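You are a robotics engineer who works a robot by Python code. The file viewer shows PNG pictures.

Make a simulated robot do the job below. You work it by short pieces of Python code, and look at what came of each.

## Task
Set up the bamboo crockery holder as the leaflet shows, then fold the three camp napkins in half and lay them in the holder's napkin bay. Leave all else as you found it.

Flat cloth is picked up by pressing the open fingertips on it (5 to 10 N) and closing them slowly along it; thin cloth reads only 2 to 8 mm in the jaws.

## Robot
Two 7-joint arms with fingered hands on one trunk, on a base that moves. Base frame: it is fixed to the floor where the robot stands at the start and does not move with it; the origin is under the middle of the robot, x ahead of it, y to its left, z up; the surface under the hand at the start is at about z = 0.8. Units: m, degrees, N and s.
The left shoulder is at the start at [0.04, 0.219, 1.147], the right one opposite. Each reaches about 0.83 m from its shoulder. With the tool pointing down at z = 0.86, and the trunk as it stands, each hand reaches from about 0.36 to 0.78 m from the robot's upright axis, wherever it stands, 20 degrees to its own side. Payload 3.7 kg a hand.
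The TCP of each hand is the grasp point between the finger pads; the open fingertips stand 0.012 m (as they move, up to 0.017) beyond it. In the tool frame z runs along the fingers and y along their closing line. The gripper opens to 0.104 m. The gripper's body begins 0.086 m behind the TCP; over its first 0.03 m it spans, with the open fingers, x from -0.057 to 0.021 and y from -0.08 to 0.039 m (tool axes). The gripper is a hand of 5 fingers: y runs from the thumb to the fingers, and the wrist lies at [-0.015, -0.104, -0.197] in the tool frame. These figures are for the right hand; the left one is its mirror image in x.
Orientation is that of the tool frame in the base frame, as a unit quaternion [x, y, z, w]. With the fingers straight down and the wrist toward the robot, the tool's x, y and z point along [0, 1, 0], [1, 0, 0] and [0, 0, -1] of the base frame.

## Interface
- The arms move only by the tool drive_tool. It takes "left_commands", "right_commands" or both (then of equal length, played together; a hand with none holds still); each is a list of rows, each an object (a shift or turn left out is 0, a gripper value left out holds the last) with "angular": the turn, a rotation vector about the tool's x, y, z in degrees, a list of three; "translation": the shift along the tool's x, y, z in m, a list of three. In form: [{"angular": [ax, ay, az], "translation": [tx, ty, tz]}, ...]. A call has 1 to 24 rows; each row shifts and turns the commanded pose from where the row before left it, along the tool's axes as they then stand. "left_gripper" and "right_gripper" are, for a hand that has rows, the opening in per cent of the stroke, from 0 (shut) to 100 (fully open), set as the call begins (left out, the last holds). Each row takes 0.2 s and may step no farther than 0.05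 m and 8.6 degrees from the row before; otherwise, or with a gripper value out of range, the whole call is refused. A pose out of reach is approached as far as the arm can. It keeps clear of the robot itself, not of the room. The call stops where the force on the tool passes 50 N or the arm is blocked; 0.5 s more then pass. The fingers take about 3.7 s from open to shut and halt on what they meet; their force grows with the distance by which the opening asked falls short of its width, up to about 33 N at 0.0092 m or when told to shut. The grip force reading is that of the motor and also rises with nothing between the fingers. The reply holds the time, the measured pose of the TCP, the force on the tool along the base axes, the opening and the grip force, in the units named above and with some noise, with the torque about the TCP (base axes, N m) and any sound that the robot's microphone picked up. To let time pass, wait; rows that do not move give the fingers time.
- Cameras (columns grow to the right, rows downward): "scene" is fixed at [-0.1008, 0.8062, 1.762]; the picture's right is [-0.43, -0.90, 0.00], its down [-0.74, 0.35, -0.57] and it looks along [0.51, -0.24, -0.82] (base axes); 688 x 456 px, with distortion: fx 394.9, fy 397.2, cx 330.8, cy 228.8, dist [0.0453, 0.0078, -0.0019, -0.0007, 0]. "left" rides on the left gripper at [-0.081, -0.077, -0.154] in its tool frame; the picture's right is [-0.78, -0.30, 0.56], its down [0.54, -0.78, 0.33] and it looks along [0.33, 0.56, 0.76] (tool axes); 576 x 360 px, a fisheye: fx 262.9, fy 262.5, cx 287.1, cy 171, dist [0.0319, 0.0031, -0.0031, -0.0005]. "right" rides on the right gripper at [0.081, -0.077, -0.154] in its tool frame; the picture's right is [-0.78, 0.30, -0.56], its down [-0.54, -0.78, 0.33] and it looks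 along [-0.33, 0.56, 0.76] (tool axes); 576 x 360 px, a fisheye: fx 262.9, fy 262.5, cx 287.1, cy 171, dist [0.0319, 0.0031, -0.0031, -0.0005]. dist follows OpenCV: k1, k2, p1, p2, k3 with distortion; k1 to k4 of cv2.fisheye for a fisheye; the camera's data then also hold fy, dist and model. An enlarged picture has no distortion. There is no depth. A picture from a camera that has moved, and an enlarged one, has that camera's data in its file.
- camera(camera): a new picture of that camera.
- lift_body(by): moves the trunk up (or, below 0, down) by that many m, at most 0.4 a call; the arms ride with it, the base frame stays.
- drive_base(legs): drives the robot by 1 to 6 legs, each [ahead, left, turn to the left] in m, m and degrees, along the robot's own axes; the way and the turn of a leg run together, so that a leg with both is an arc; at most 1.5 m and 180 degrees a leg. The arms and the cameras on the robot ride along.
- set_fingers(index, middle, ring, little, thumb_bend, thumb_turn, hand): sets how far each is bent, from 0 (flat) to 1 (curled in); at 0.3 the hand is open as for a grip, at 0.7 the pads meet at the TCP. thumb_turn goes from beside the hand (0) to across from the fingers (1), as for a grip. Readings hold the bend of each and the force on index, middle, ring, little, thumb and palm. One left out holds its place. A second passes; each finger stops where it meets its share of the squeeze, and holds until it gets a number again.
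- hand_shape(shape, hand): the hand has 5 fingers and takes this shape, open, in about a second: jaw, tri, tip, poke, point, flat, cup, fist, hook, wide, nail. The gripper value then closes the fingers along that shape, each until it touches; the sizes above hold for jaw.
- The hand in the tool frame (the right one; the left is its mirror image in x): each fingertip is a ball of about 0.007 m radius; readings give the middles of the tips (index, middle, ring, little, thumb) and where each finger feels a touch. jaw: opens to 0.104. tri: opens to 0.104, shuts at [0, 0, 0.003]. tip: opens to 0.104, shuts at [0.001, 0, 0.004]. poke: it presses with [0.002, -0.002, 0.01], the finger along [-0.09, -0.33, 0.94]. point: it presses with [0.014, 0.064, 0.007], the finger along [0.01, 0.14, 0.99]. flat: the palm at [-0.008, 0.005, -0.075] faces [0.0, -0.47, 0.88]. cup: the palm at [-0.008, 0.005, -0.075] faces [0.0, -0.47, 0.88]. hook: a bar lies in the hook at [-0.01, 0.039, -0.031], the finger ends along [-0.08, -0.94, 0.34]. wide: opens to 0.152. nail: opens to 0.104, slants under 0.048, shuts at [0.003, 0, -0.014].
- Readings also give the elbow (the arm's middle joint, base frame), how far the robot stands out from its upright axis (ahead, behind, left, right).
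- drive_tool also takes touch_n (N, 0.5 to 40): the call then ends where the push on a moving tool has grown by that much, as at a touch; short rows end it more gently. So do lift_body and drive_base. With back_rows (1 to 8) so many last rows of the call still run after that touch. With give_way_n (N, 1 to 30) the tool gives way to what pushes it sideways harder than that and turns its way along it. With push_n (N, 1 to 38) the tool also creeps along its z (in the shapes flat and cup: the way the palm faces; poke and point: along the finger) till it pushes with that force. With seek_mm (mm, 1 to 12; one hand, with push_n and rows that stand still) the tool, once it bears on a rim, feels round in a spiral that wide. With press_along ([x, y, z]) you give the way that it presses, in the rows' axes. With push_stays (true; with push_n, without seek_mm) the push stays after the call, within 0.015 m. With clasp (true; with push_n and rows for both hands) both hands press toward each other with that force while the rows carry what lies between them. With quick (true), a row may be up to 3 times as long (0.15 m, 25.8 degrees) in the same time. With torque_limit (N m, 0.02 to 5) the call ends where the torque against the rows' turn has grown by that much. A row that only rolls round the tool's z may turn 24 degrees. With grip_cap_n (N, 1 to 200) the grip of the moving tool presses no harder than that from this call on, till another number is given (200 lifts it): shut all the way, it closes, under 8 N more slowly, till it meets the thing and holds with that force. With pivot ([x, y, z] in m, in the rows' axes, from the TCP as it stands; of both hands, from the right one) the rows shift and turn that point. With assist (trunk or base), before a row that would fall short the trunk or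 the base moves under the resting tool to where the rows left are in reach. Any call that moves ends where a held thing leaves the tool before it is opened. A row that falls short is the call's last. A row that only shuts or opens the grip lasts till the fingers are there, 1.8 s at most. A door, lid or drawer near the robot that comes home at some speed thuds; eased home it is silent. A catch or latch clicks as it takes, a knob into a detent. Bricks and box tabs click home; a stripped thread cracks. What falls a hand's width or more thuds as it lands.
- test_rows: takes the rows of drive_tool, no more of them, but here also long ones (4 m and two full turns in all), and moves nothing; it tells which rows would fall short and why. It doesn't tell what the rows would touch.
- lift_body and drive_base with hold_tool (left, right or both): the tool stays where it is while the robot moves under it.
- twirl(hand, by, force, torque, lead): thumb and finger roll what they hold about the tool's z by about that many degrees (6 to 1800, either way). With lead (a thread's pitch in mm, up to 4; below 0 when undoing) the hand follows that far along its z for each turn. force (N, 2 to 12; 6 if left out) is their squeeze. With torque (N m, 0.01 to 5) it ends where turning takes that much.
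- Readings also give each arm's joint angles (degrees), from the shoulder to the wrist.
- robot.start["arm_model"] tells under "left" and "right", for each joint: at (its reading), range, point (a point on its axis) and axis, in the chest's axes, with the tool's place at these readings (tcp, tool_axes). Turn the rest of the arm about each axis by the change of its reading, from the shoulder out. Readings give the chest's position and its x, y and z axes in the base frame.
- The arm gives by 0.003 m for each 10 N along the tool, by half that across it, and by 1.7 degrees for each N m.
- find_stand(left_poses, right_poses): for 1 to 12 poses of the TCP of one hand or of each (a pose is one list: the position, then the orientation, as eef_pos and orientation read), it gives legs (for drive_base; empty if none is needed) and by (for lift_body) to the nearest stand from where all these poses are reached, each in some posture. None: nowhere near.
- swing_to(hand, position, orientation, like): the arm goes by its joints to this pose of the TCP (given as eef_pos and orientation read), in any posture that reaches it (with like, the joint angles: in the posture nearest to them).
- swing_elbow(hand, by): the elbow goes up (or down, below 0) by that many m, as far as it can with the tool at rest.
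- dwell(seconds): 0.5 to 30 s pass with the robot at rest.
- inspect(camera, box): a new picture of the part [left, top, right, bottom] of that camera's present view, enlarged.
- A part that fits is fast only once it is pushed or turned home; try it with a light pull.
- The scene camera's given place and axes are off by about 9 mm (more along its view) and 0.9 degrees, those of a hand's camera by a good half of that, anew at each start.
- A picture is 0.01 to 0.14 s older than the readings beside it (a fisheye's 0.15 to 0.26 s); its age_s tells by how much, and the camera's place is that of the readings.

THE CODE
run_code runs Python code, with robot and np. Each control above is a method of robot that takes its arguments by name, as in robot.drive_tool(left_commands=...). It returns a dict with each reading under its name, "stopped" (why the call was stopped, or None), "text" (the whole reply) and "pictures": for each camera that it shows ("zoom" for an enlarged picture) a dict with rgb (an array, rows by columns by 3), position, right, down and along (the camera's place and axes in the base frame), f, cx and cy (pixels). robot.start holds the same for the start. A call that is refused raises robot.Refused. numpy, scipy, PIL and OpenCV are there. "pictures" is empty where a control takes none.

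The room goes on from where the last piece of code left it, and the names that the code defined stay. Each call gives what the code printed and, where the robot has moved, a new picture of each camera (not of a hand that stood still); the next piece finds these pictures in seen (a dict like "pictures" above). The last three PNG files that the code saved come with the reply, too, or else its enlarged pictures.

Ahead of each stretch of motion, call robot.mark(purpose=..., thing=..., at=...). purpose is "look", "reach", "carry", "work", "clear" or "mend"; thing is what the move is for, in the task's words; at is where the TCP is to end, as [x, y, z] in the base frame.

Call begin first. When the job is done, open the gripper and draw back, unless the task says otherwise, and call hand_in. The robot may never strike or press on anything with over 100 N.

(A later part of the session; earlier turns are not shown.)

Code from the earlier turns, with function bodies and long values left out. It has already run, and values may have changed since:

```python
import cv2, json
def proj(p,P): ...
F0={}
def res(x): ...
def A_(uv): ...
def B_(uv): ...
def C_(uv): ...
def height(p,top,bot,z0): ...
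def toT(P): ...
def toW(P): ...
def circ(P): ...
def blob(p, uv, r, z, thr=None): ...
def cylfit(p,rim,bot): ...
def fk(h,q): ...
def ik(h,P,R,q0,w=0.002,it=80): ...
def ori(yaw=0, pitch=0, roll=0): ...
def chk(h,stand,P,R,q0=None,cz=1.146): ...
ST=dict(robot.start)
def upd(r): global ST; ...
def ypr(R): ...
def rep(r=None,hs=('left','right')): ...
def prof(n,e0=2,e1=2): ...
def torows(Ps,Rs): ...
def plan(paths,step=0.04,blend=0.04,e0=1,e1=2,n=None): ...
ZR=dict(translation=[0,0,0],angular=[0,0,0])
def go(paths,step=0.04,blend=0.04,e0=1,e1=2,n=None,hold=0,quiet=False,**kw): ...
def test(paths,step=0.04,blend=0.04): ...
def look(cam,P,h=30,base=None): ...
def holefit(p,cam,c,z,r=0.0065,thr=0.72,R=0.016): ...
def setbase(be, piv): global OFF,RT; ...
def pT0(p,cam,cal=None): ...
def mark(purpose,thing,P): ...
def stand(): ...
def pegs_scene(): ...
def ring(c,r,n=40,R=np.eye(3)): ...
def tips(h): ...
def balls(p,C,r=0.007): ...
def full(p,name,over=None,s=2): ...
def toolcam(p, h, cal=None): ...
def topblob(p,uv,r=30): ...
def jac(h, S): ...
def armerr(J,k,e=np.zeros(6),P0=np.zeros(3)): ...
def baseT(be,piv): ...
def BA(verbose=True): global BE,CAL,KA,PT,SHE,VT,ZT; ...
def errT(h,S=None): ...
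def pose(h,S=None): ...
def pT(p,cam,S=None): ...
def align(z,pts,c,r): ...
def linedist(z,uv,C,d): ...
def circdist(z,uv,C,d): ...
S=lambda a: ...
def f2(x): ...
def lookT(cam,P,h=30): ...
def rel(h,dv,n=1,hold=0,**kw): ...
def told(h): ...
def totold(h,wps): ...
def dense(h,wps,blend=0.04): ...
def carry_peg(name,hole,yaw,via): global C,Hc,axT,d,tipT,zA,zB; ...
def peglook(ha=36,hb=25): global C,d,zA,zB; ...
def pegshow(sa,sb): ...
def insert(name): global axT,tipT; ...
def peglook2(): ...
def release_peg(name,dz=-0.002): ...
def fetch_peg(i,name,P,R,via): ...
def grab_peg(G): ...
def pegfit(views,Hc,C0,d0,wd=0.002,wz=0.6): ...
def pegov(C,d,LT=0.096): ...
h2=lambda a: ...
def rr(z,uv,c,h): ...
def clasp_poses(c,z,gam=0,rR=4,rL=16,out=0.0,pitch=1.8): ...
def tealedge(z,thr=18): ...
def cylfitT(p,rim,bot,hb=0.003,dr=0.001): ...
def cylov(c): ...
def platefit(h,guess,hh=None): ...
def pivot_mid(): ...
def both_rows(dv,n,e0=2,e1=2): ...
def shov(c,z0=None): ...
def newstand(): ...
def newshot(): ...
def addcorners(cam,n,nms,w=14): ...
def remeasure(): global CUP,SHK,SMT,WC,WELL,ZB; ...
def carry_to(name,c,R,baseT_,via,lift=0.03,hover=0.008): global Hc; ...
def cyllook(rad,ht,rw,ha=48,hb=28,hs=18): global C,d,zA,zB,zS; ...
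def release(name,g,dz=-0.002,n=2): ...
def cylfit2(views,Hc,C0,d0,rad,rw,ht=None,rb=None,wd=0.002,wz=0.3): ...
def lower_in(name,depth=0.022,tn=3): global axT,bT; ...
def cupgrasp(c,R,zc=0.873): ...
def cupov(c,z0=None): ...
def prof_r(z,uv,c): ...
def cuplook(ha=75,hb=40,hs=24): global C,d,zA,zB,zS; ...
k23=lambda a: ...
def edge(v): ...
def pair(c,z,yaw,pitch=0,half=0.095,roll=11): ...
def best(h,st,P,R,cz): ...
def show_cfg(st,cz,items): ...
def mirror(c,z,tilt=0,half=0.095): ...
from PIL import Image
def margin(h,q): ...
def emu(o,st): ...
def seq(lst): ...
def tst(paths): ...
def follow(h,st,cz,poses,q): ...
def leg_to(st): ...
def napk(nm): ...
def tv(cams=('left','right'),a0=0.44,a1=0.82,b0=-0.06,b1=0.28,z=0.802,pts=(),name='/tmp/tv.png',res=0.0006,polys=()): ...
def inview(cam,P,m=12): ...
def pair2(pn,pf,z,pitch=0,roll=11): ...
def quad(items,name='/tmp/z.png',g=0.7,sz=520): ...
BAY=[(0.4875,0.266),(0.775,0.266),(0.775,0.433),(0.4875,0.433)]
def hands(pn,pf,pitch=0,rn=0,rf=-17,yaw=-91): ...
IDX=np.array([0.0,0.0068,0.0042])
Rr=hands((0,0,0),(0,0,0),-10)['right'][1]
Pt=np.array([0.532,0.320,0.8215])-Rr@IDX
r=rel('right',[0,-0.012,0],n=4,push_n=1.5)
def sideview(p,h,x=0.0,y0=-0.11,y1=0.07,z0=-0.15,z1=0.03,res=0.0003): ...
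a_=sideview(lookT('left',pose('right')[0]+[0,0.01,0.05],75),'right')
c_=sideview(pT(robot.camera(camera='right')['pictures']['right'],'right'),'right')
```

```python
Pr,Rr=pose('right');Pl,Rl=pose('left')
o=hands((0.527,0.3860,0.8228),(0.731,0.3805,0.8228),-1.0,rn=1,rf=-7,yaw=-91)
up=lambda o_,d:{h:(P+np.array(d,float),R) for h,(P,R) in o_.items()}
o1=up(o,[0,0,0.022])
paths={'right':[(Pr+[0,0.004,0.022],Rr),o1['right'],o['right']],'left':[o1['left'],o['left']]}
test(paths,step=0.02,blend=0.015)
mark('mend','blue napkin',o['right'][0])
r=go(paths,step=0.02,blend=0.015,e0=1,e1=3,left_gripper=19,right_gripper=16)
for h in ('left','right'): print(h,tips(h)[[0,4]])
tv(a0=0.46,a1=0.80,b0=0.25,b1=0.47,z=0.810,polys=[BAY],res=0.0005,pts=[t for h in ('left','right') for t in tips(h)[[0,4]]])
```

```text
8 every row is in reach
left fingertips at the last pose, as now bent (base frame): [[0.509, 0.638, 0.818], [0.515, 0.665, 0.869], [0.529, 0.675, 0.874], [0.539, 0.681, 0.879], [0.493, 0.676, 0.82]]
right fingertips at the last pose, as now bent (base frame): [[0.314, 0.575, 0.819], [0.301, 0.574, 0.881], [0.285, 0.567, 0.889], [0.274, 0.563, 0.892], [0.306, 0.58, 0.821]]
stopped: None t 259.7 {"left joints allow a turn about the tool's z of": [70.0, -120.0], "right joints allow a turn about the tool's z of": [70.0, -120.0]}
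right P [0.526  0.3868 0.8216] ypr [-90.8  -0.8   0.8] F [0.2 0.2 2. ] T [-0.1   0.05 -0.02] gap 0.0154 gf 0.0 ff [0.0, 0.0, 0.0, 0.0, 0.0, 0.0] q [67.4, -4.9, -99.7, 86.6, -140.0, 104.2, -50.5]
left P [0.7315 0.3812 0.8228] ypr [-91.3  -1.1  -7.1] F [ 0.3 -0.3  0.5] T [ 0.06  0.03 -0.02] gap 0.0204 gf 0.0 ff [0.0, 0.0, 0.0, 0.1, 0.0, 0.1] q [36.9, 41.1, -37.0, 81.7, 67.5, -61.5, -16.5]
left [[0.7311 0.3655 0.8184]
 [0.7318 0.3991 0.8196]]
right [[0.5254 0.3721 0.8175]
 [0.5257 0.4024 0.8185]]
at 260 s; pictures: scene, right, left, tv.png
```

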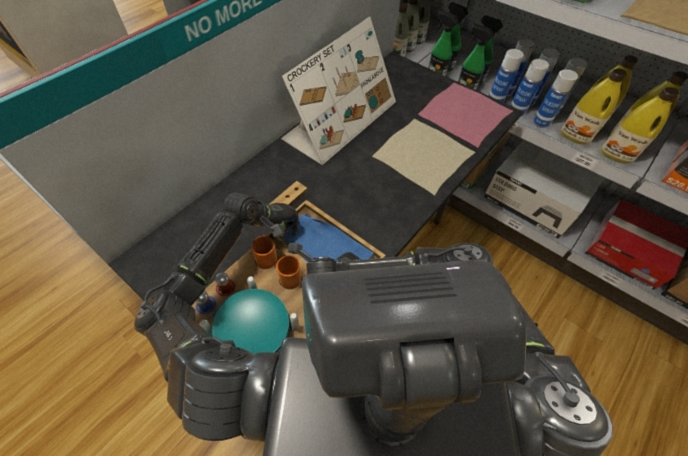

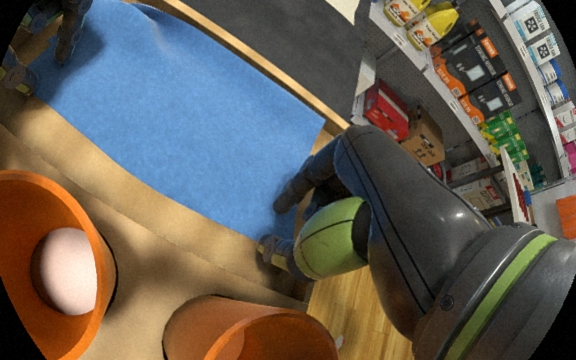

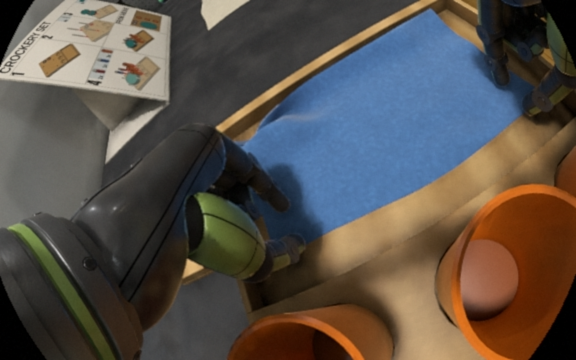

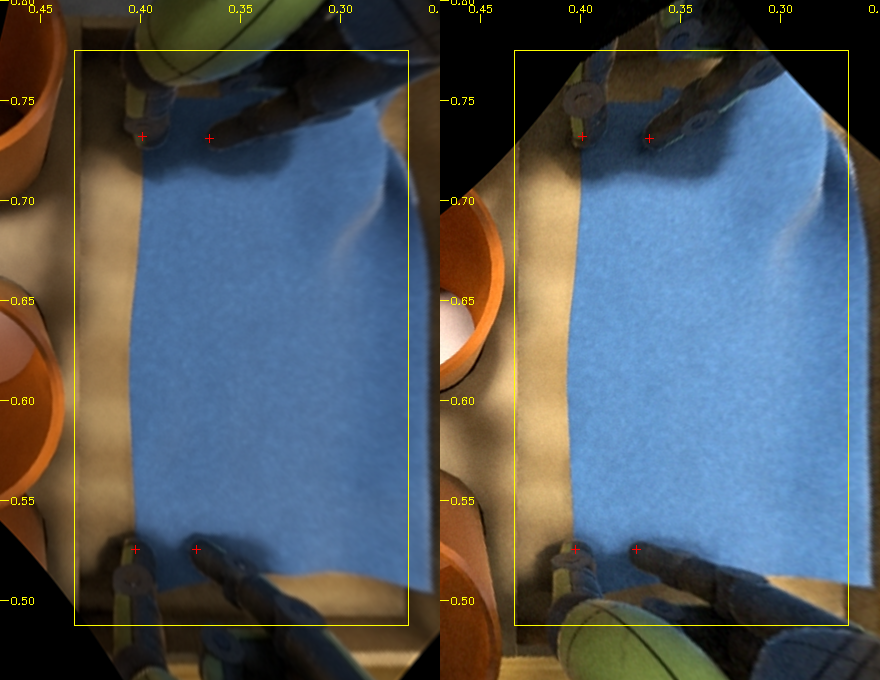

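```python
T0={h:toT(ST[h+'_ft_torque']).copy() for h in ('left','right')};T0['right']=np.array([-0.05,0.05,-0.02])
rl=[dict(translation=[0,0.0015,0.002],angular=[-1.5,0,0])]+[ZR]*6
rr=[dict(translation=[0,0,0.0],angular=[-2.3,0,0])]+[ZR]*6
r=upd(robot.drive_tool(left_commands=rl,right_commands=rr,push_n=6));rep(r)
def bal():
    for h in ('left','right'):
        F=toT(ST[h+'_contact_force'])-F0[h];T=toT(ST[h+'_ft_torque'])-T0[h]
        print(h,'Fz %.1f'%F[2],'load at b%+.3f'%((T[0]-0.011*F[1])/max(F[2],0.5)),tips(h)[[0,4]].round(4).tolist(),r.get(h+'_touch'),ST[h+'_bend'])
F0={'left':np.array([0.2,-0.4,0.2]),'right':np.array([0.5,0.3,-0.4])};bal()
```

```text
stopped: None t 261.6 {'left_mean force': [-0.07, 0.53, 6.55], 'right_mean force': [-0.66, 0.78, 4.85], 'right_touch': [None, None, None, None, [0.0045, -0.0137, 0.0106]], "left joints allow a turn about the tool's z of": [70.0, -130.0], "right joints allow a turn about the tool's z of": [70.0, -120.0]}
left P [0.7308 0.3787 0.8214] ypr [-91.2   0.5  -7.2] F [0.  1.  6.5] T [ 0.05  0.01 -0.02] gap 0.0173 gf 0.0 ff [0.1, 0.1, 0.0, 0.1, 0.0, 0.1] q [36.2, 40.9, -36.4, 81.4, 68.1, -59.9, -17.6]
right P [0.5265 0.3876 0.8199] ypr [-90.7   1.2   0.9] F [0.5 1.2 4. ] T [-0.    0.01  0.  ] gap 0.0149 gf 2.5 ff [0.1, 0.1, 0.1, 0.0, 3.1, 0.0] q [67.3, -6.0, -101.1, 85.9, -141.1, 104.8, -49.6]
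left Fz 6.3 load at b-0.004 [[0.7304, 0.3629, 0.8174], [0.7311, 0.3965, 0.8176]] None [0.62, 0.93, 0.95, 0.96, 0.63, 1.0]
right Fz 4.4 load at b+0.008 [[0.5279, 0.3795, 0.8176], [0.5269, 0.3988, 0.8184]] [None, None, None, None, [0.0045, -0.0137, 0.0106]] [0.7, 0.96, 0.98, 0.99, 0.64, 1.0]
at 262 s; pictures: scene, left
```

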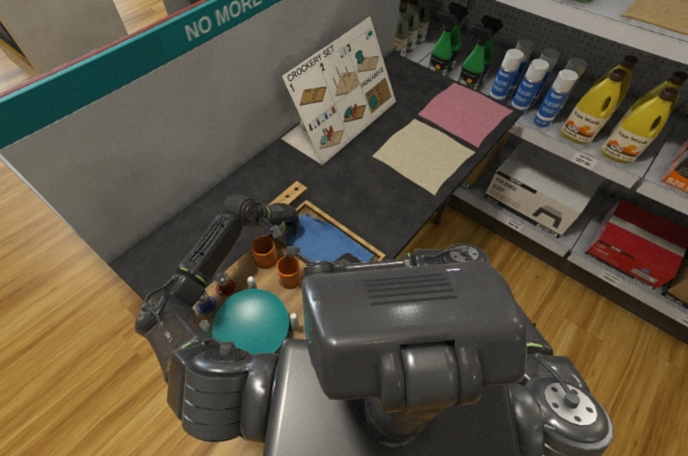

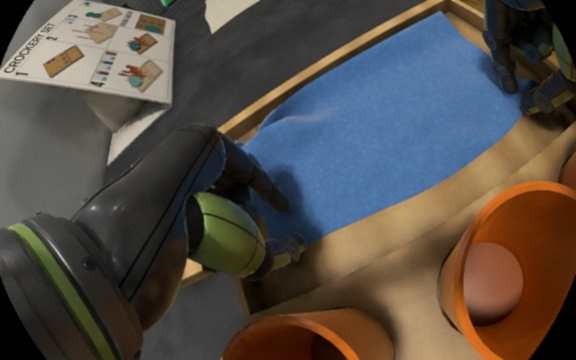

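```python
r=upd(robot.drive_tool(left_commands=[ZR]*8,right_commands=[ZR]*8,push_n=6,left_gripper=0,right_gripper=0,grip_cap_n=12));rep(r);bal()
quad([('left',pose('left')[0],45),('right',pose('left')[0],28),('left',pose('right')[0],28),('right',pose('right')[0],45)],g=0.6,sz=560)
```

```text
stopped: None t 265.3 {'left_mean force': [-0.62, 0.47, 5.89], 'right_mean force': [0.68, 1.49, 6.05], "left joints allow a turn about the tool's z of": [70.0, -130.0], "right joints allow a turn about the tool's z of": [70.0, -120.0]}
left P [0.7304 0.379  0.821 ] ypr [-91.2   0.4  -7.1] F [-0.4  0.4  5.1] T [ 0.12 -0.01 -0.01] gap 0.0 gf 11.9 ff [0.0, 0.1, 0.1, 0.0, 0.0, 0.0] q [36.1, 40.9, -36.4, 81.4, 68.0, -59.9, -17.5]
right P [0.527  0.3873 0.8192] ypr [-90.7   1.3   1.1] F [0.8 1.7 6.1] T [-0.03  0.01 -0.02] gap 0.0067 gf 12.3 ff [0.0, 0.0, 0.0, 0.0, 0.1, 0.1] q [67.3, -6.0, -101.2, 85.8, -141.2, 104.7, -49.5]
left Fz 4.9 load at b+0.010 [[0.728, 0.3756, 0.8177], [0.7304, 0.384, 0.8174]] None [0.69, 1.0, 1.0, 1.0, 0.7, 1.0]
right Fz 6.5 load at b+0.001 [[0.5294, 0.3837, 0.8177], [0.5272, 0.3929, 0.8181]] None [0.71, 1.0, 1.0, 1.0, 0.68, 1.0]
at 265 s; pictures: scene, right, left, z.png
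```

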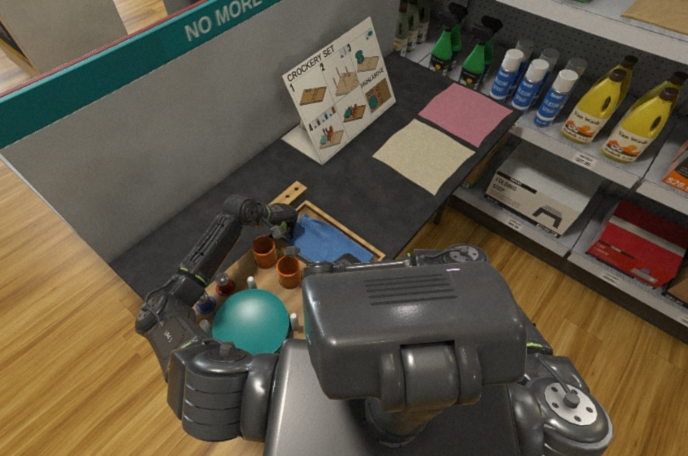

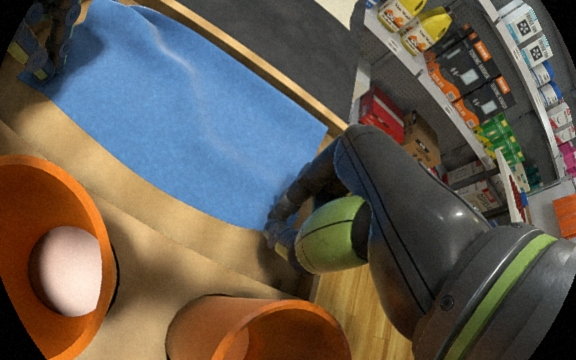

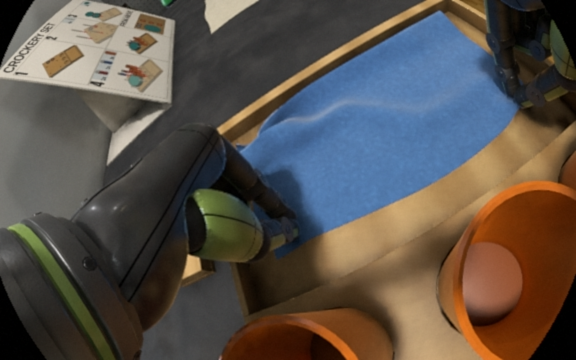

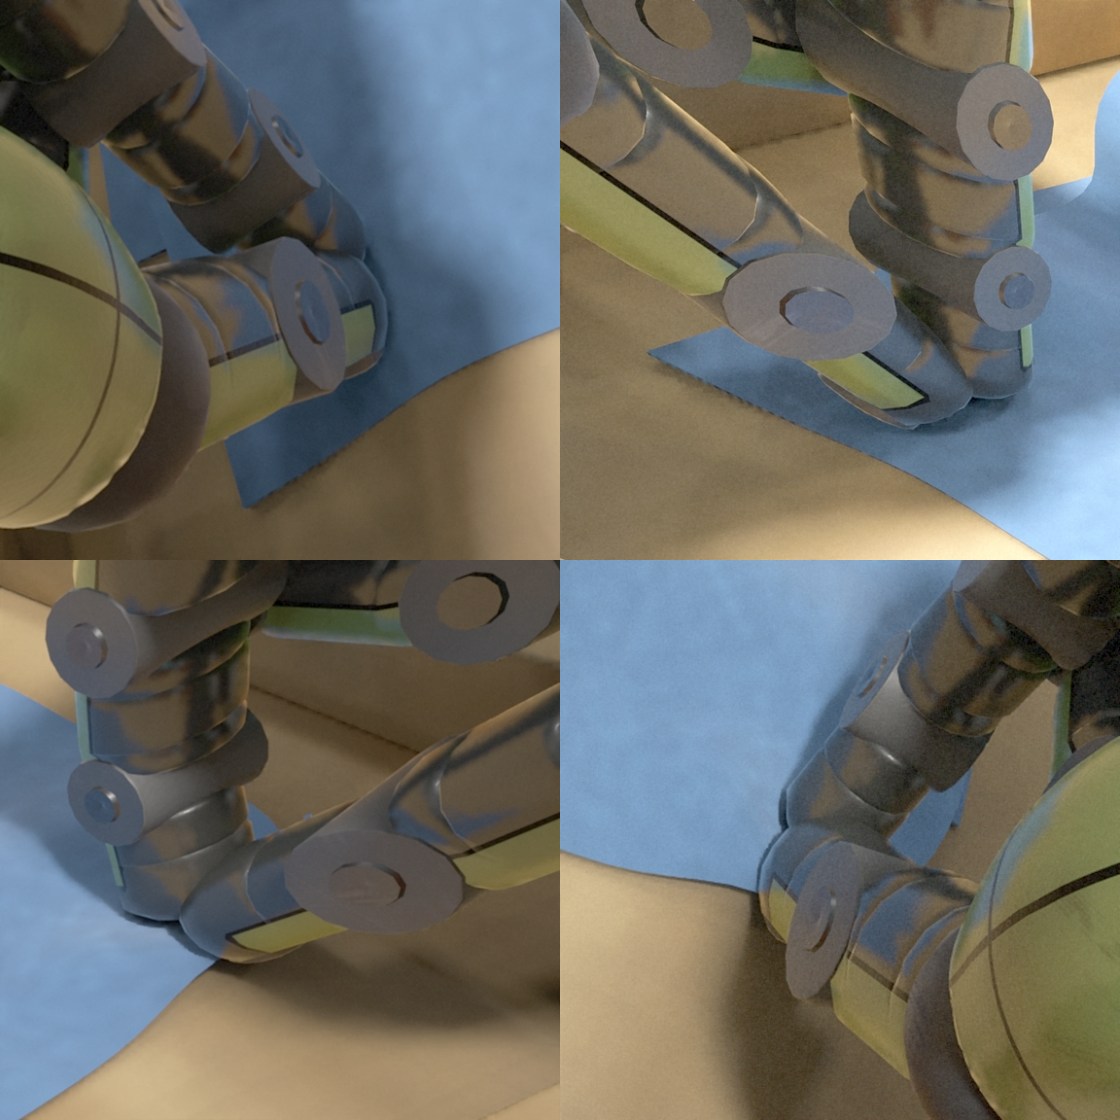

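```python
tv(a0=0.46,a1=0.80,b0=0.23,b1=0.45,z=0.811,polys=[BAY],res=0.0005,pts=[t for h in ('left','right') for t in tips(h)[[0,4]]])
z=lookT('scene',[0.66,0.32,0.815],40);Image.fromarray((255*(z['rgb']/255.)**0.7).astype(np.uint8)).save('/tmp/z.png')
quad([('left',[0.68,0.29,0.815],60),('right',[0.70,0.29,0.815],40)],g=0.7,sz=600,name='/tmp/z2.png')
```

```text
at 265 s; pictures: tv.png, z.png, z2.png
```

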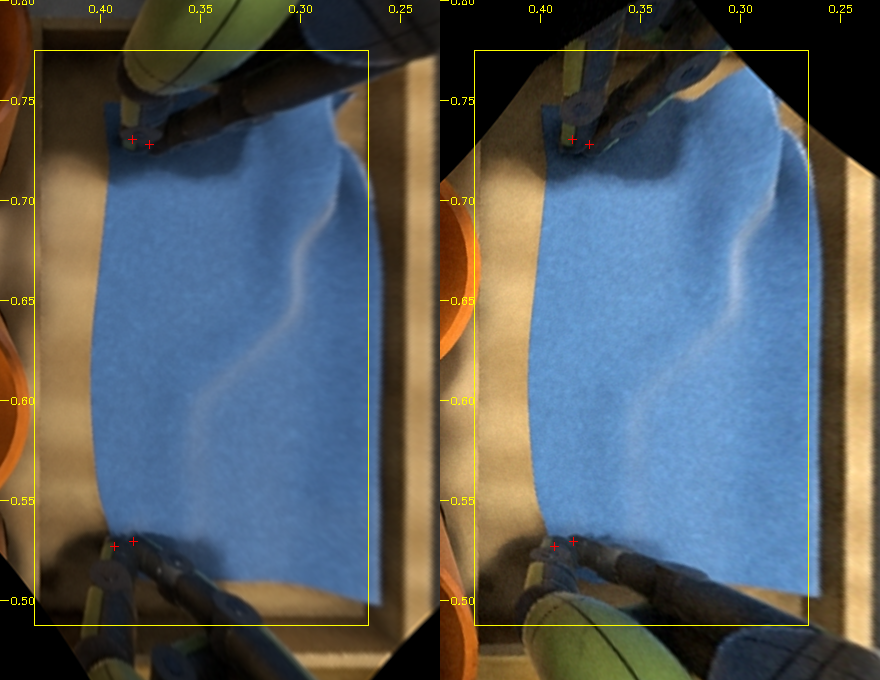

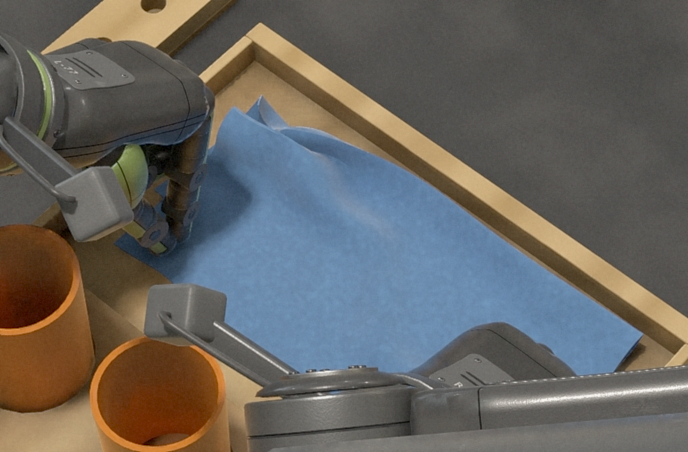

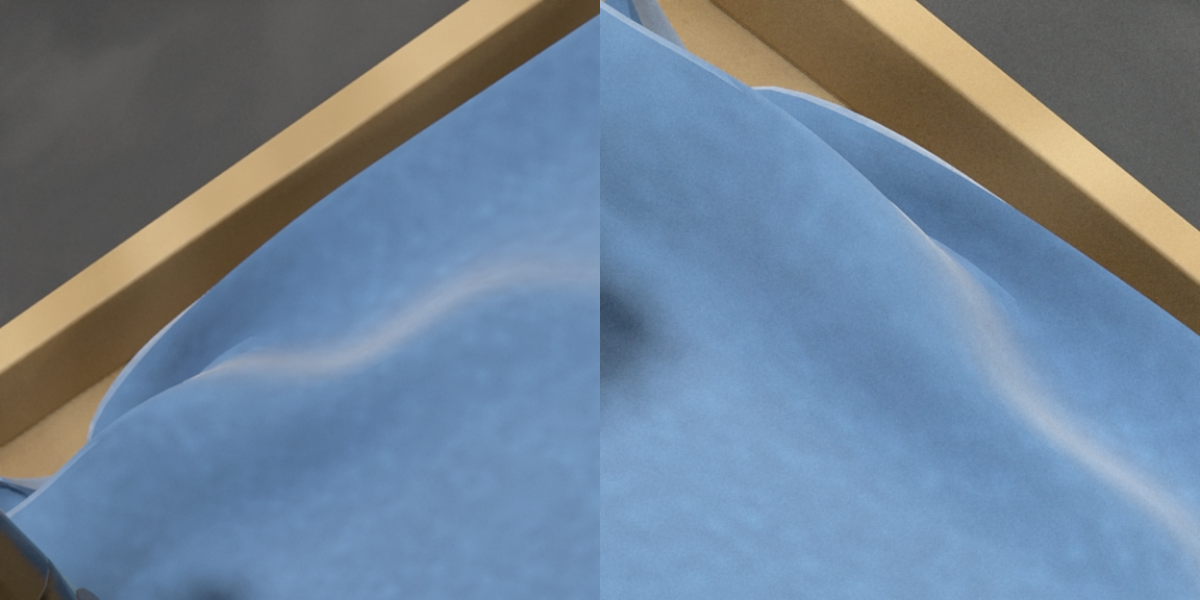

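```python
Pr,Rr=pose('right');Pl,Rl=pose('left')
o=hands((0.527,0.3665,0.831),(0.730,0.3665,0.831),1.2,rn=2,rf=-7,yaw=-91)
mark('mend','blue napkin',o['right'][0]-[0,0,0.01])
r=go({'right':[(Pr+[0,0,0.012],Rr),o['right']],'left':[(Pl+[0,0,0.011],Rl),o['left']]},n=9,blend=0.005,e0=1,e1=2,left_gripper=46,right_gripper=46)
for h in ('left','right'): print(h,tips(h)[[0,4]])
tv(a0=0.46,a1=0.80,b0=0.23,b1=0.45,z=0.811,polys=[BAY],res=0.0005,pts=[t for h in ('left','right') for t in tips(h)[[0,4]]])
```

```text
stopped: None t 267.4 {"left joints allow a turn about the tool's z of": [70.0, -130.0], "right joints allow a turn about the tool's z of": [90.0, -130.0]}
right P [0.5261 0.3653 0.8281] ypr [-91.3   1.3   1.4] F [ 0.3  0.3 -0.3] T [-0.07  0.03 -0.01] gap 0.048 gf 0.0 ff [0.1, 0.1, 0.0, 0.0, 0.0, 0.0] q [69.1, -3.6, -100.5, 86.7, -140.4, 103.8, -50.5]
left P [0.7302 0.3664 0.8277] ypr [-90.8   1.3  -7.1] F [-0.  -0.5  0.1] T [ 0.05 -0.   -0.01] gap 0.048 gf 0.0 ff [0.1, 0.0, 0.0, 0.0, 0.0, 0.0] q [37.3, 39.8, -36.4, 81.1, 67.2, -59.8, -16.6]
left [[0.7295 0.3353 0.8241]
 [0.7303 0.398  0.8236]]
right [[0.5248 0.3341 0.8248]
 [0.5268 0.3973 0.8245]]
at 267 s; pictures: scene, right, left, tv.png
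```

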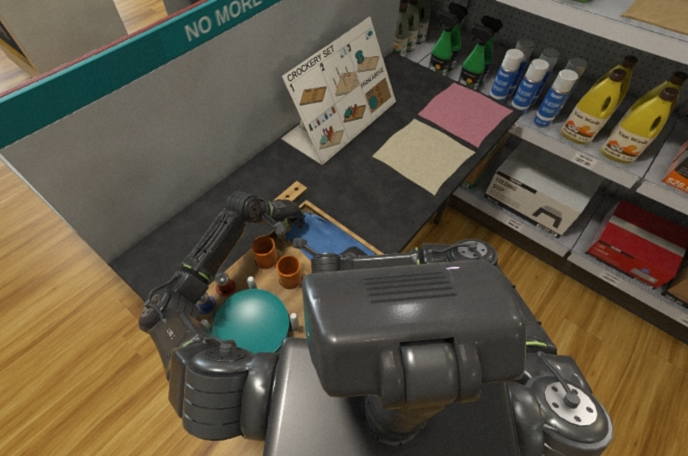

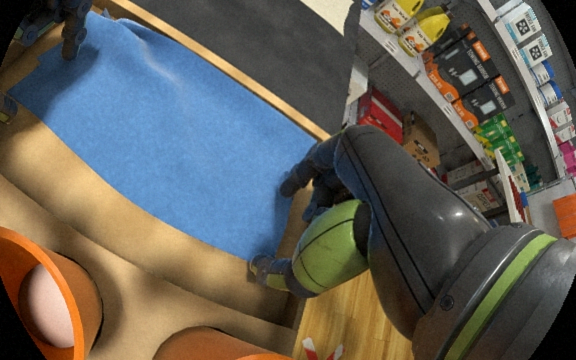

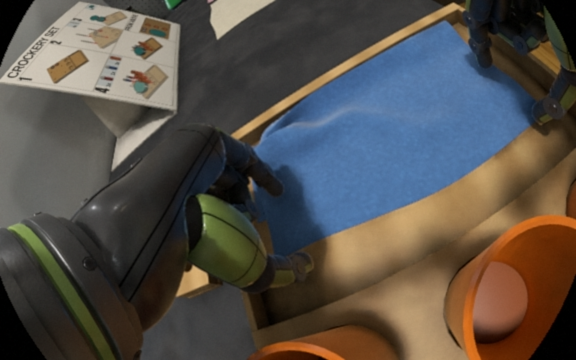

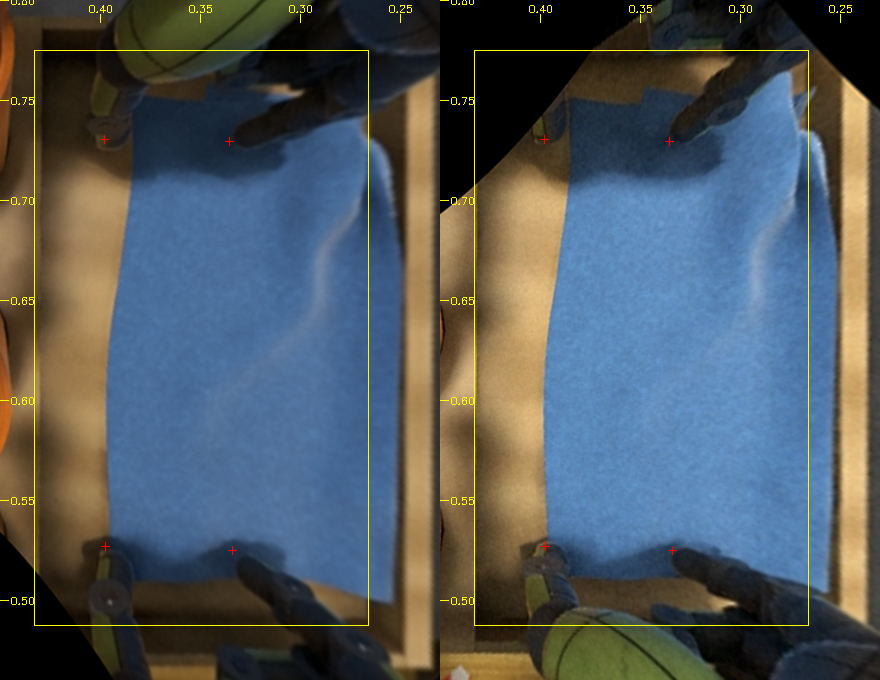

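```python
o=hands((0.527,0.3645,0.8245),(0.729,0.3530,0.8245),1.4,rn=2,rf=-7,yaw=-91)
T0={h:toT(ST[h+'_ft_torque']).copy() for h in ('left','right')};F0={h:toT(ST[h+'_contact_force']).copy() for h in ('left','right')}
r=go({'right':[o['right']],'left':[(o['left'][0]+[0,0,0.003],o['left'][1]),o['left']]},n=3,blend=0.003,e0=1,e1=1,quiet=True)
r=upd(robot.drive_tool(left_commands=[ZR]*7,right_commands=[ZR]*7,push_n=6));rep(r);bal()
quad([('left',tips('left')[4],30),('right',tips('left')[4],20),('left',tips('right')[4],20),('right',tips('right')[4],30)],g=0.6,sz=460)
```

```text
stopped: None t 270.1 {'left_mean force': [0.22, 0.16, 4.57], 'left_touch': [None, None, None, None, [0.006, -0.0355, 0.0107]], 'right_mean force': [0.0, 0.09, 4.7], 'right_touch': [None, None, None, None, [0.003, -0.0345, 0.0125]], "left joints allow a turn about the tool's z of": [60.0, -160.0], "right joints allow a turn about the tool's z of": [80.0, -120.0]}
left P [0.7284 0.3531 0.8213] ypr [-90.7   1.2  -7. ] F [0.6 0.6 5.9] T [ 0.22 -0.02 -0.02] gap 0.0478 gf 0.0 ff [0.0, 0.0, 0.0, 0.0, 5.3, 0.0] q [38.8, 37.2, -37.3, 77.6, 66.2, -59.3, -17.4]
right P [0.5276 0.3648 0.8215] ypr [-90.9   1.3   2.5] F [-0.5 -0.4  6.7] T [0.16 0.01 0.01] gap 0.0475 gf 0.0 ff [0.0, 0.0, 0.0, 0.0, 6.5, 0.0] q [68.5, -3.3, -101.3, 86.5, -141.7, 102.0, -50.0]
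left Fz 5.8 load at b+0.027 [[0.7278, 0.3219, 0.8176], [0.7284, 0.3846, 0.8172]] [None, None, None, None, [0.006, -0.0355, 0.0107]] [0.51, 0.93, 0.95, 0.96, 0.51, 1.0]
right Fz 7.0 load at b+0.034 [[0.5266, 0.3336, 0.8182], [0.5278, 0.3953, 0.8173]] [None, None, None, None, [0.003, -0.0345, 0.0125]] [0.51, 0.93, 0.95, 0.96, 0.52, 1.0]
at 270 s; pictures: scene, right, left, z.png
```

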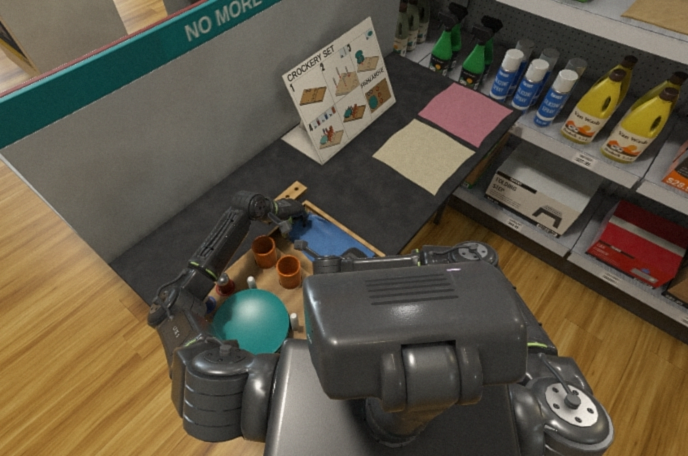

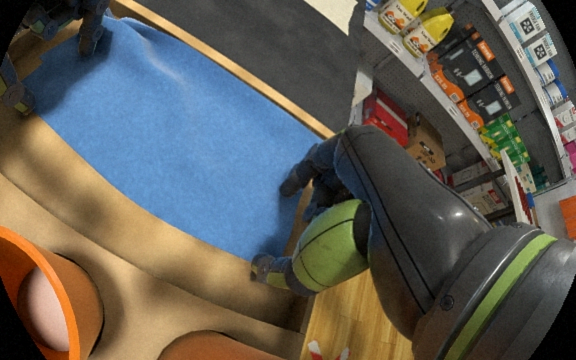

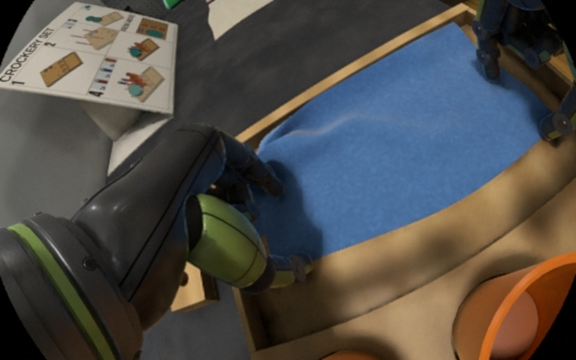

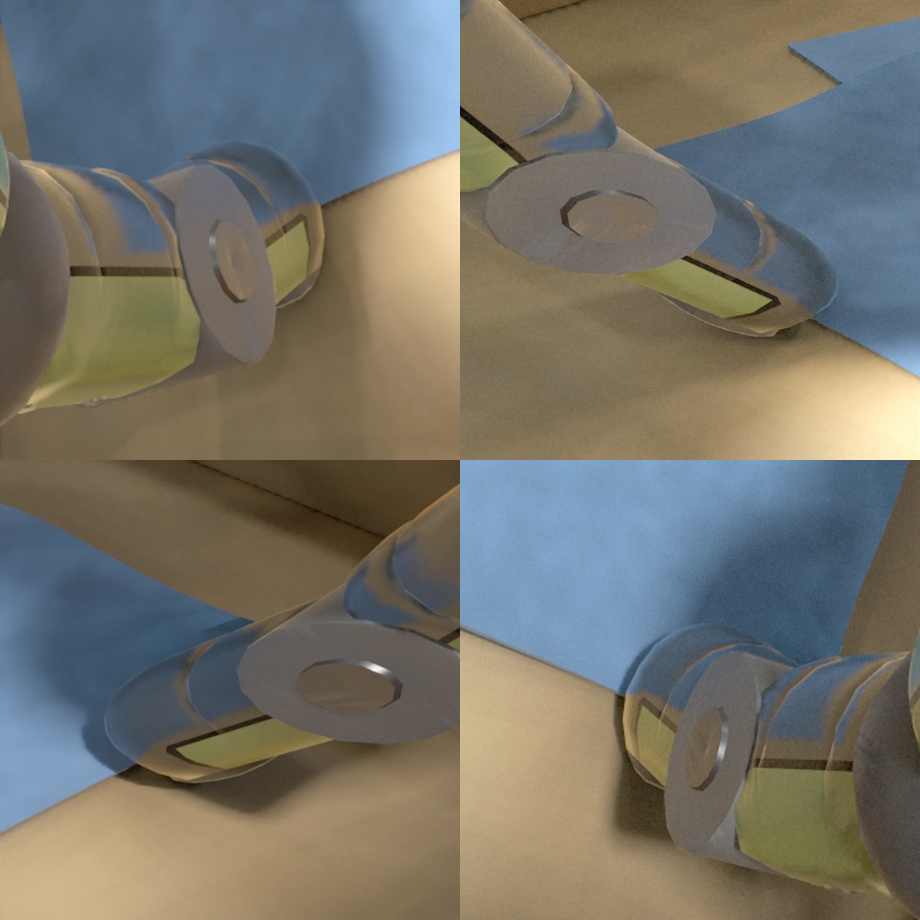

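```python
rw=[dict(translation=[0,0,0.0004],angular=[1.2,0,0])]+[ZR]*3
r=upd(robot.drive_tool(left_commands=rw,right_commands=rw,push_n=6));bal()
r=upd(robot.drive_tool(left_commands=[ZR]*14,right_commands=[ZR]*14,push_n=6,left_gripper=0,right_gripper=0,grip_cap_n=12));rep(r);bal()
quad([('left',pose('left')[0],45),('right',pose('left')[0],28),('left',pose('right')[0],28),('right',pose('right')[0],45)],g=0.6,sz=560)
```

```text
left Fz 5.8 load at b-0.023 [[0.7274, 0.3221, 0.8176], [0.7285, 0.3826, 0.8173]] [None, None, None, None, [0.0046, -0.0343, 0.0118]] [0.52, 0.93, 0.95, 0.96, 0.52, 1.0]
right Fz 6.0 load at b-0.009 [[0.5266, 0.3331, 0.8175], [0.5283, 0.3973, 0.8177]] [None, None, None, None, [0.0033, -0.0363, 0.0125]] [0.51, 0.93, 0.95, 0.96, 0.52, 1.0]
stopped: None t 276.8 {'left_mean force': [-0.25, -0.3, 6.11], 'right_mean force': [0.29, 1.23, 5.84], "left joints allow a turn about the tool's z of": [60.0, -150.0], "right joints allow a turn about the tool's z of": [80.0, -120.0]}
left P [0.7284 0.3525 0.8218] ypr [-90.9   0.5  -6.8] F [-0.6 -0.7  6.7] T [0.09 0.   0.  ] gap 0.0 gf 12.2 ff [0.1, 0.1, 0.0, 0.0, 0.0, 0.1] q [39.3, 36.9, -37.7, 77.2, 65.9, -60.0, -17.3]
right P [0.5275 0.365  0.821 ] ypr [-90.8   0.5   2.5] F [1.  1.1 5.9] T [-0.1   0.04 -0.03] gap 0.0043 gf 12.3 ff [0.0, 0.0, 0.1, 0.0, 0.0, 0.0] q [68.6, -3.0, -100.9, 86.4, -141.1, 101.5, -50.5]
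left Fz 6.6 load at b+0.006 [[0.7263, 0.3469, 0.8179], [0.7288, 0.3623, 0.8185]] None [0.69, 1.0, 1.0, 1.0, 0.7, 1.0]
right Fz 6.2 load at b-0.006 [[0.5288, 0.3536, 0.8175], [0.5282, 0.369, 0.8171]] None [0.67, 1.0, 1.0, 1.0, 0.7, 1.0]
at 277 s; pictures: scene, right, left, z.png
```

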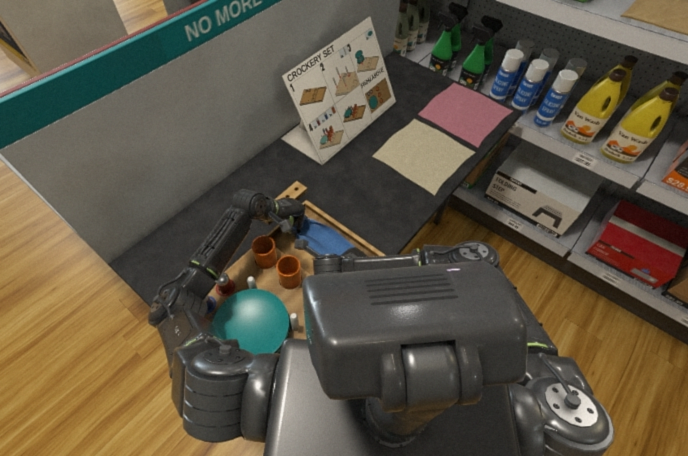

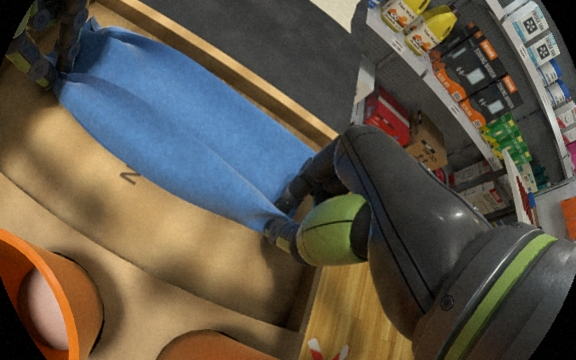

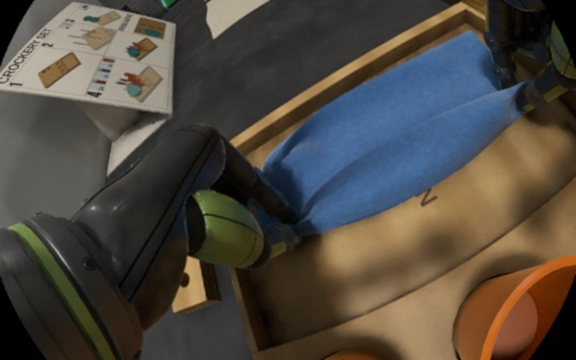

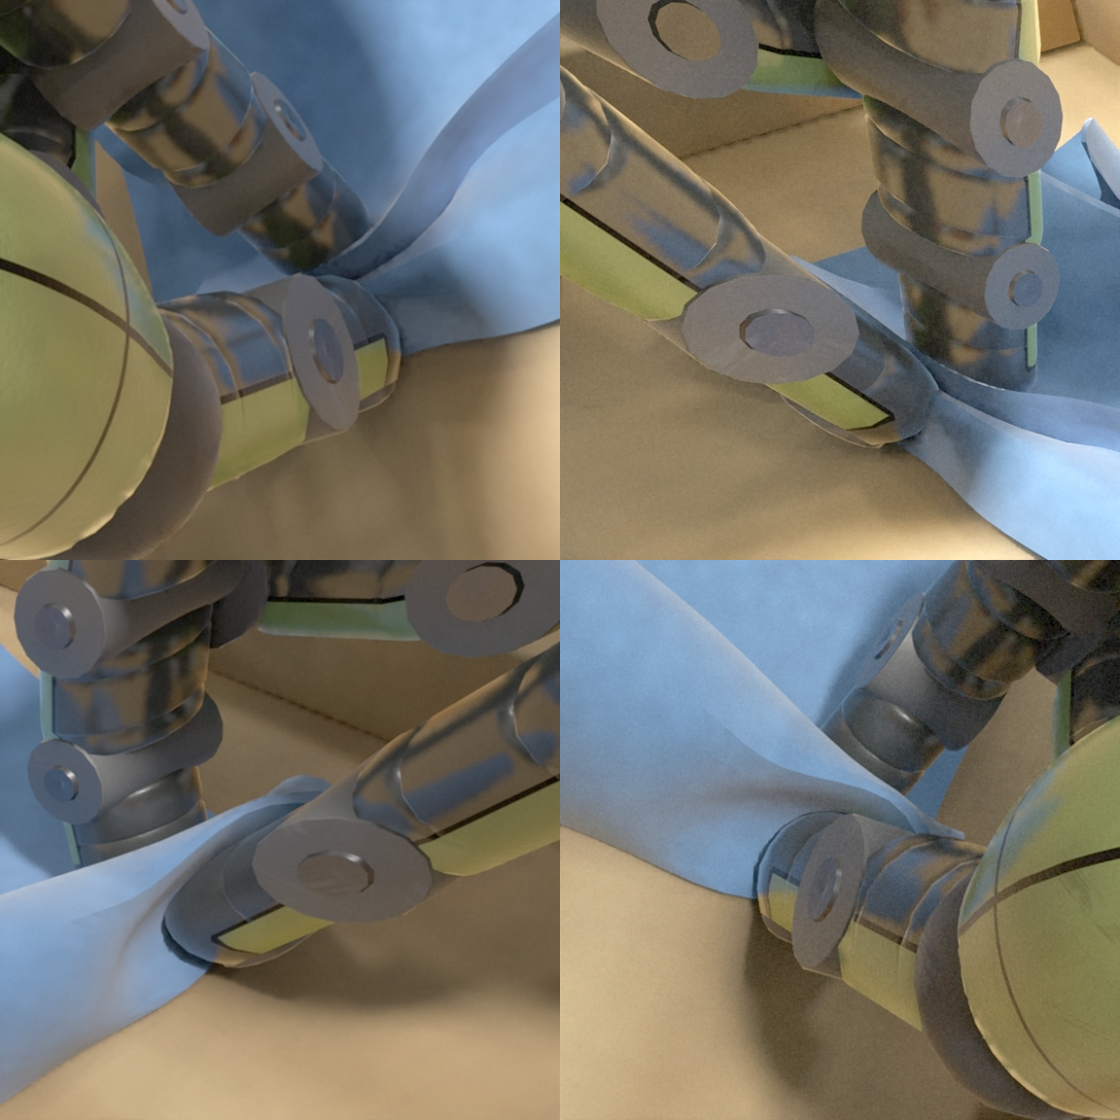

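```python
Pr,Rr=pose('right');Pl,Rl=pose('left')
mark('mend','blue napkin',Pr+[0,-0.012,0.055])
d=np.array([0,-0.012,0.055])
r=go({'right':[(Pr+[0,0,0.015],Rr),(Pr+d,Rr)],'left':[(Pl+[0,0,0.015],Rl),(Pl+d,Rl)]},step=0.012,blend=0.01,e0=2,e1=2)
quad([('left',pose('left')[0]-[0,0,0.02],65),('right',pose('left')[0]-[0,0,0.02],45),('left',pose('right')[0]-[0,0,0.02],45),('right',pose('right')[0]-[0,0,0.02],65)],g=0.7,sz=560)
z=lookT('scene',[0.66,0.34,0.83],45);Image.fromarray((255*(z['rgb']/255.)**0.7).astype(np.uint8)).save('/tmp/z2.png')
```

```text
stopped: None t 278.7 {"left joints allow a turn about the tool's z of": [60.0, -160.0], "right joints allow a turn about the tool's z of": [250.0, -100.0]}
right P [0.5278 0.3523 0.8728] ypr [-90.7   0.4   2.3] F [ 0.4  0.4 -0.4] T [-0.07  0.03 -0.02] gap 0.0043 gf 12.4 ff [0.0, 0.1, 0.1, 0.1, 0.1, 0.0] q [77.4, -1.4, -100.5, 91.2, -132.5, 102.9, -49.7]
left P [0.7282 0.3402 0.873 ] ypr [-91.    0.2  -6.7] F [-0.2 -0.6  0.1] T [ 0.07 -0.01 -0.02] gap 0.0 gf 11.3 ff [0.0, 0.0, 0.1, 0.0, 0.0, 0.0] q [44.4, 37.2, -37.3, 80.3, 65.7, -66.3, -12.8]
at 279 s; pictures: scene, right, left, z.png, z2.png
```

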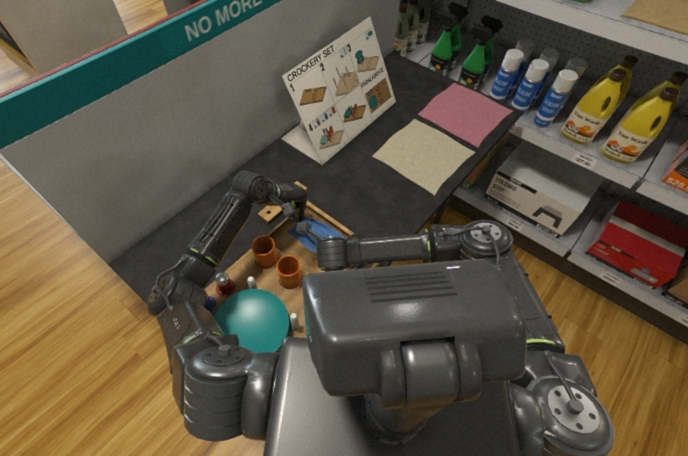

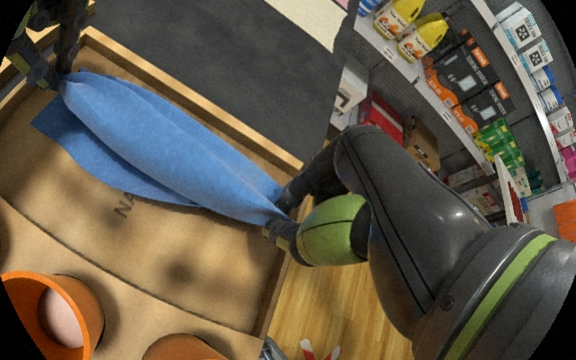

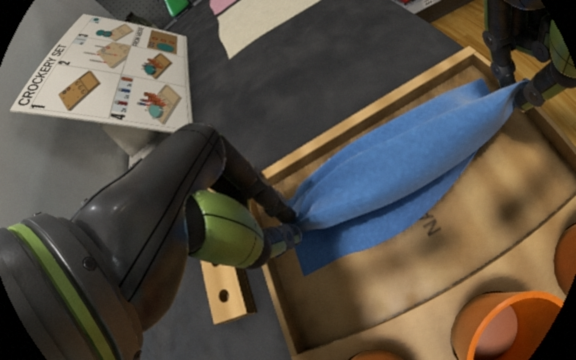

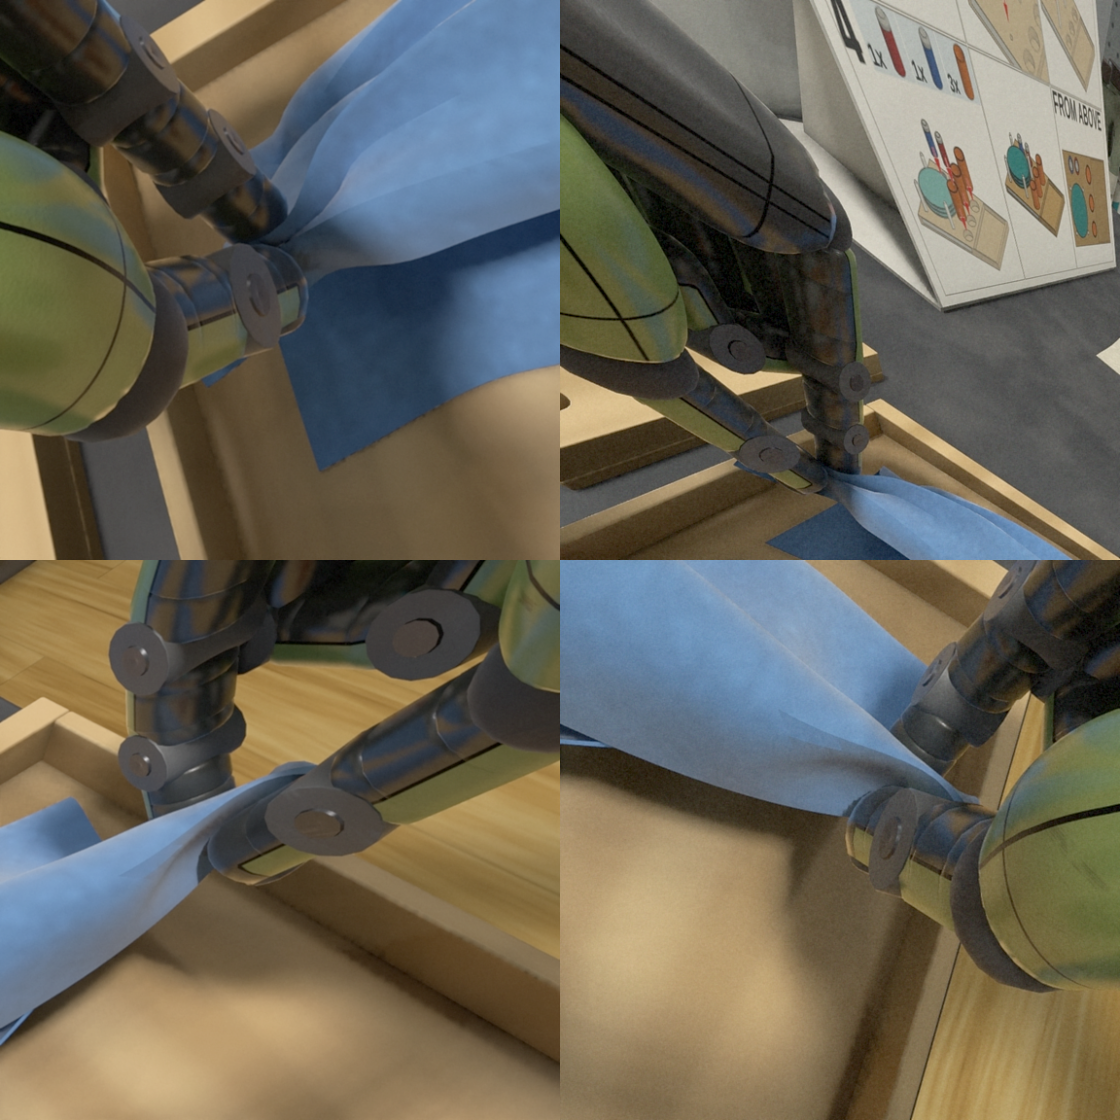

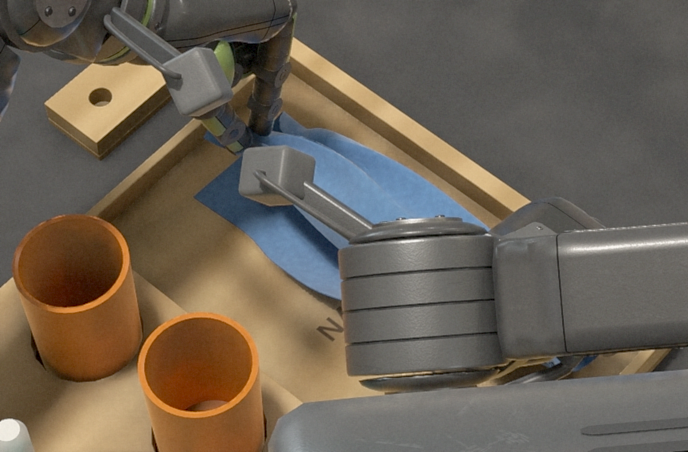

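```python
Pr,Rr=pose('right');Pl,Rl=pose('left')
mark('mend','blue napkin',[0.5275,0.365,0.822])
r=go({'right':[(np.array([0.5275,0.365,0.8245]),Rr)],'left':[(np.array([0.728,0.352,0.845]),Rl)]},step=0.014,e0=1,e1=2,quiet=True)
r=upd(robot.drive_tool(right_commands=[ZR]*4,push_n=3));rep(r,['right'])
r=upd(robot.drive_tool(right_commands=[ZR]*6,push_n=3,right_gripper=24));rep(r);bal()
quad([('left',pose('right')[0],30),('right',pose('right')[0],50),('left',[0.6,0.35,0.82],70),('right',[0.6,0.35,0.82],80)],g=0.7,sz=560)
```

```text
stopped: None t 281.5 {'left_mean force': [0.16, -0.65, 0.19], 'right_mean force': [0.33, 0.62, 0.75], "right joints allow a turn about the tool's z of": [80.0, -120.0]}
right P [0.5273 0.3654 0.8211] ypr [-90.8   0.5   2.3] F [0.4 0.8 4.2] T [-0.12  0.03 -0.02] gap 0.0043 gf 11.8 ff [0.0, 0.1, 0.0, 0.0, 0.0, 0.0] q [67.4, -2.8, -99.6, 86.7, -142.5, 102.6, -51.3]
stopped: None t 284.0 {'left_mean force': [0.23, -0.62, 0.21], 'right_mean force': [0.02, 1.2, 3.9], "right joints allow a turn about the tool's z of": [80.0, -120.0]}
left P [0.7278 0.3522 0.8456] ypr [-91.    0.3  -6.8] F [ 0.  -0.7  0.2] T [ 0.09 -0.01 -0.02] gap 0.0 gf 12.1 ff [0.0, 0.0, 0.1, 0.0, 0.1, 0.0] q [40.8, 37.9, -37.2, 80.1, 65.7, -63.1, -14.7]
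right P [0.5276 0.3663 0.8222] ypr [-90.8   0.6   2.3] F [0.3 0.2 4. ] T [-0.17  0.04 -0.02] gap 0.0233 gf 0.1 ff [0.0, 0.0, 0.0, 0.0, 0.0, 0.0] q [67.5, -2.9, -99.6, 86.7, -142.5, 102.8, -51.3]
left Fz 0.1 load at b+0.084 [[0.7256, 0.3466, 0.8418], [0.7282, 0.362, 0.8424]] None [0.69, 1.0, 1.0, 1.0, 0.7, 1.0]
right Fz 4.3 load at b-0.022 [[0.5268, 0.3453, 0.8171], [0.5284, 0.3868, 0.8191]] None [0.58, 0.93, 0.95, 0.97, 0.6, 1.0]
at 284 s; pictures: scene, right, left, z.png
```

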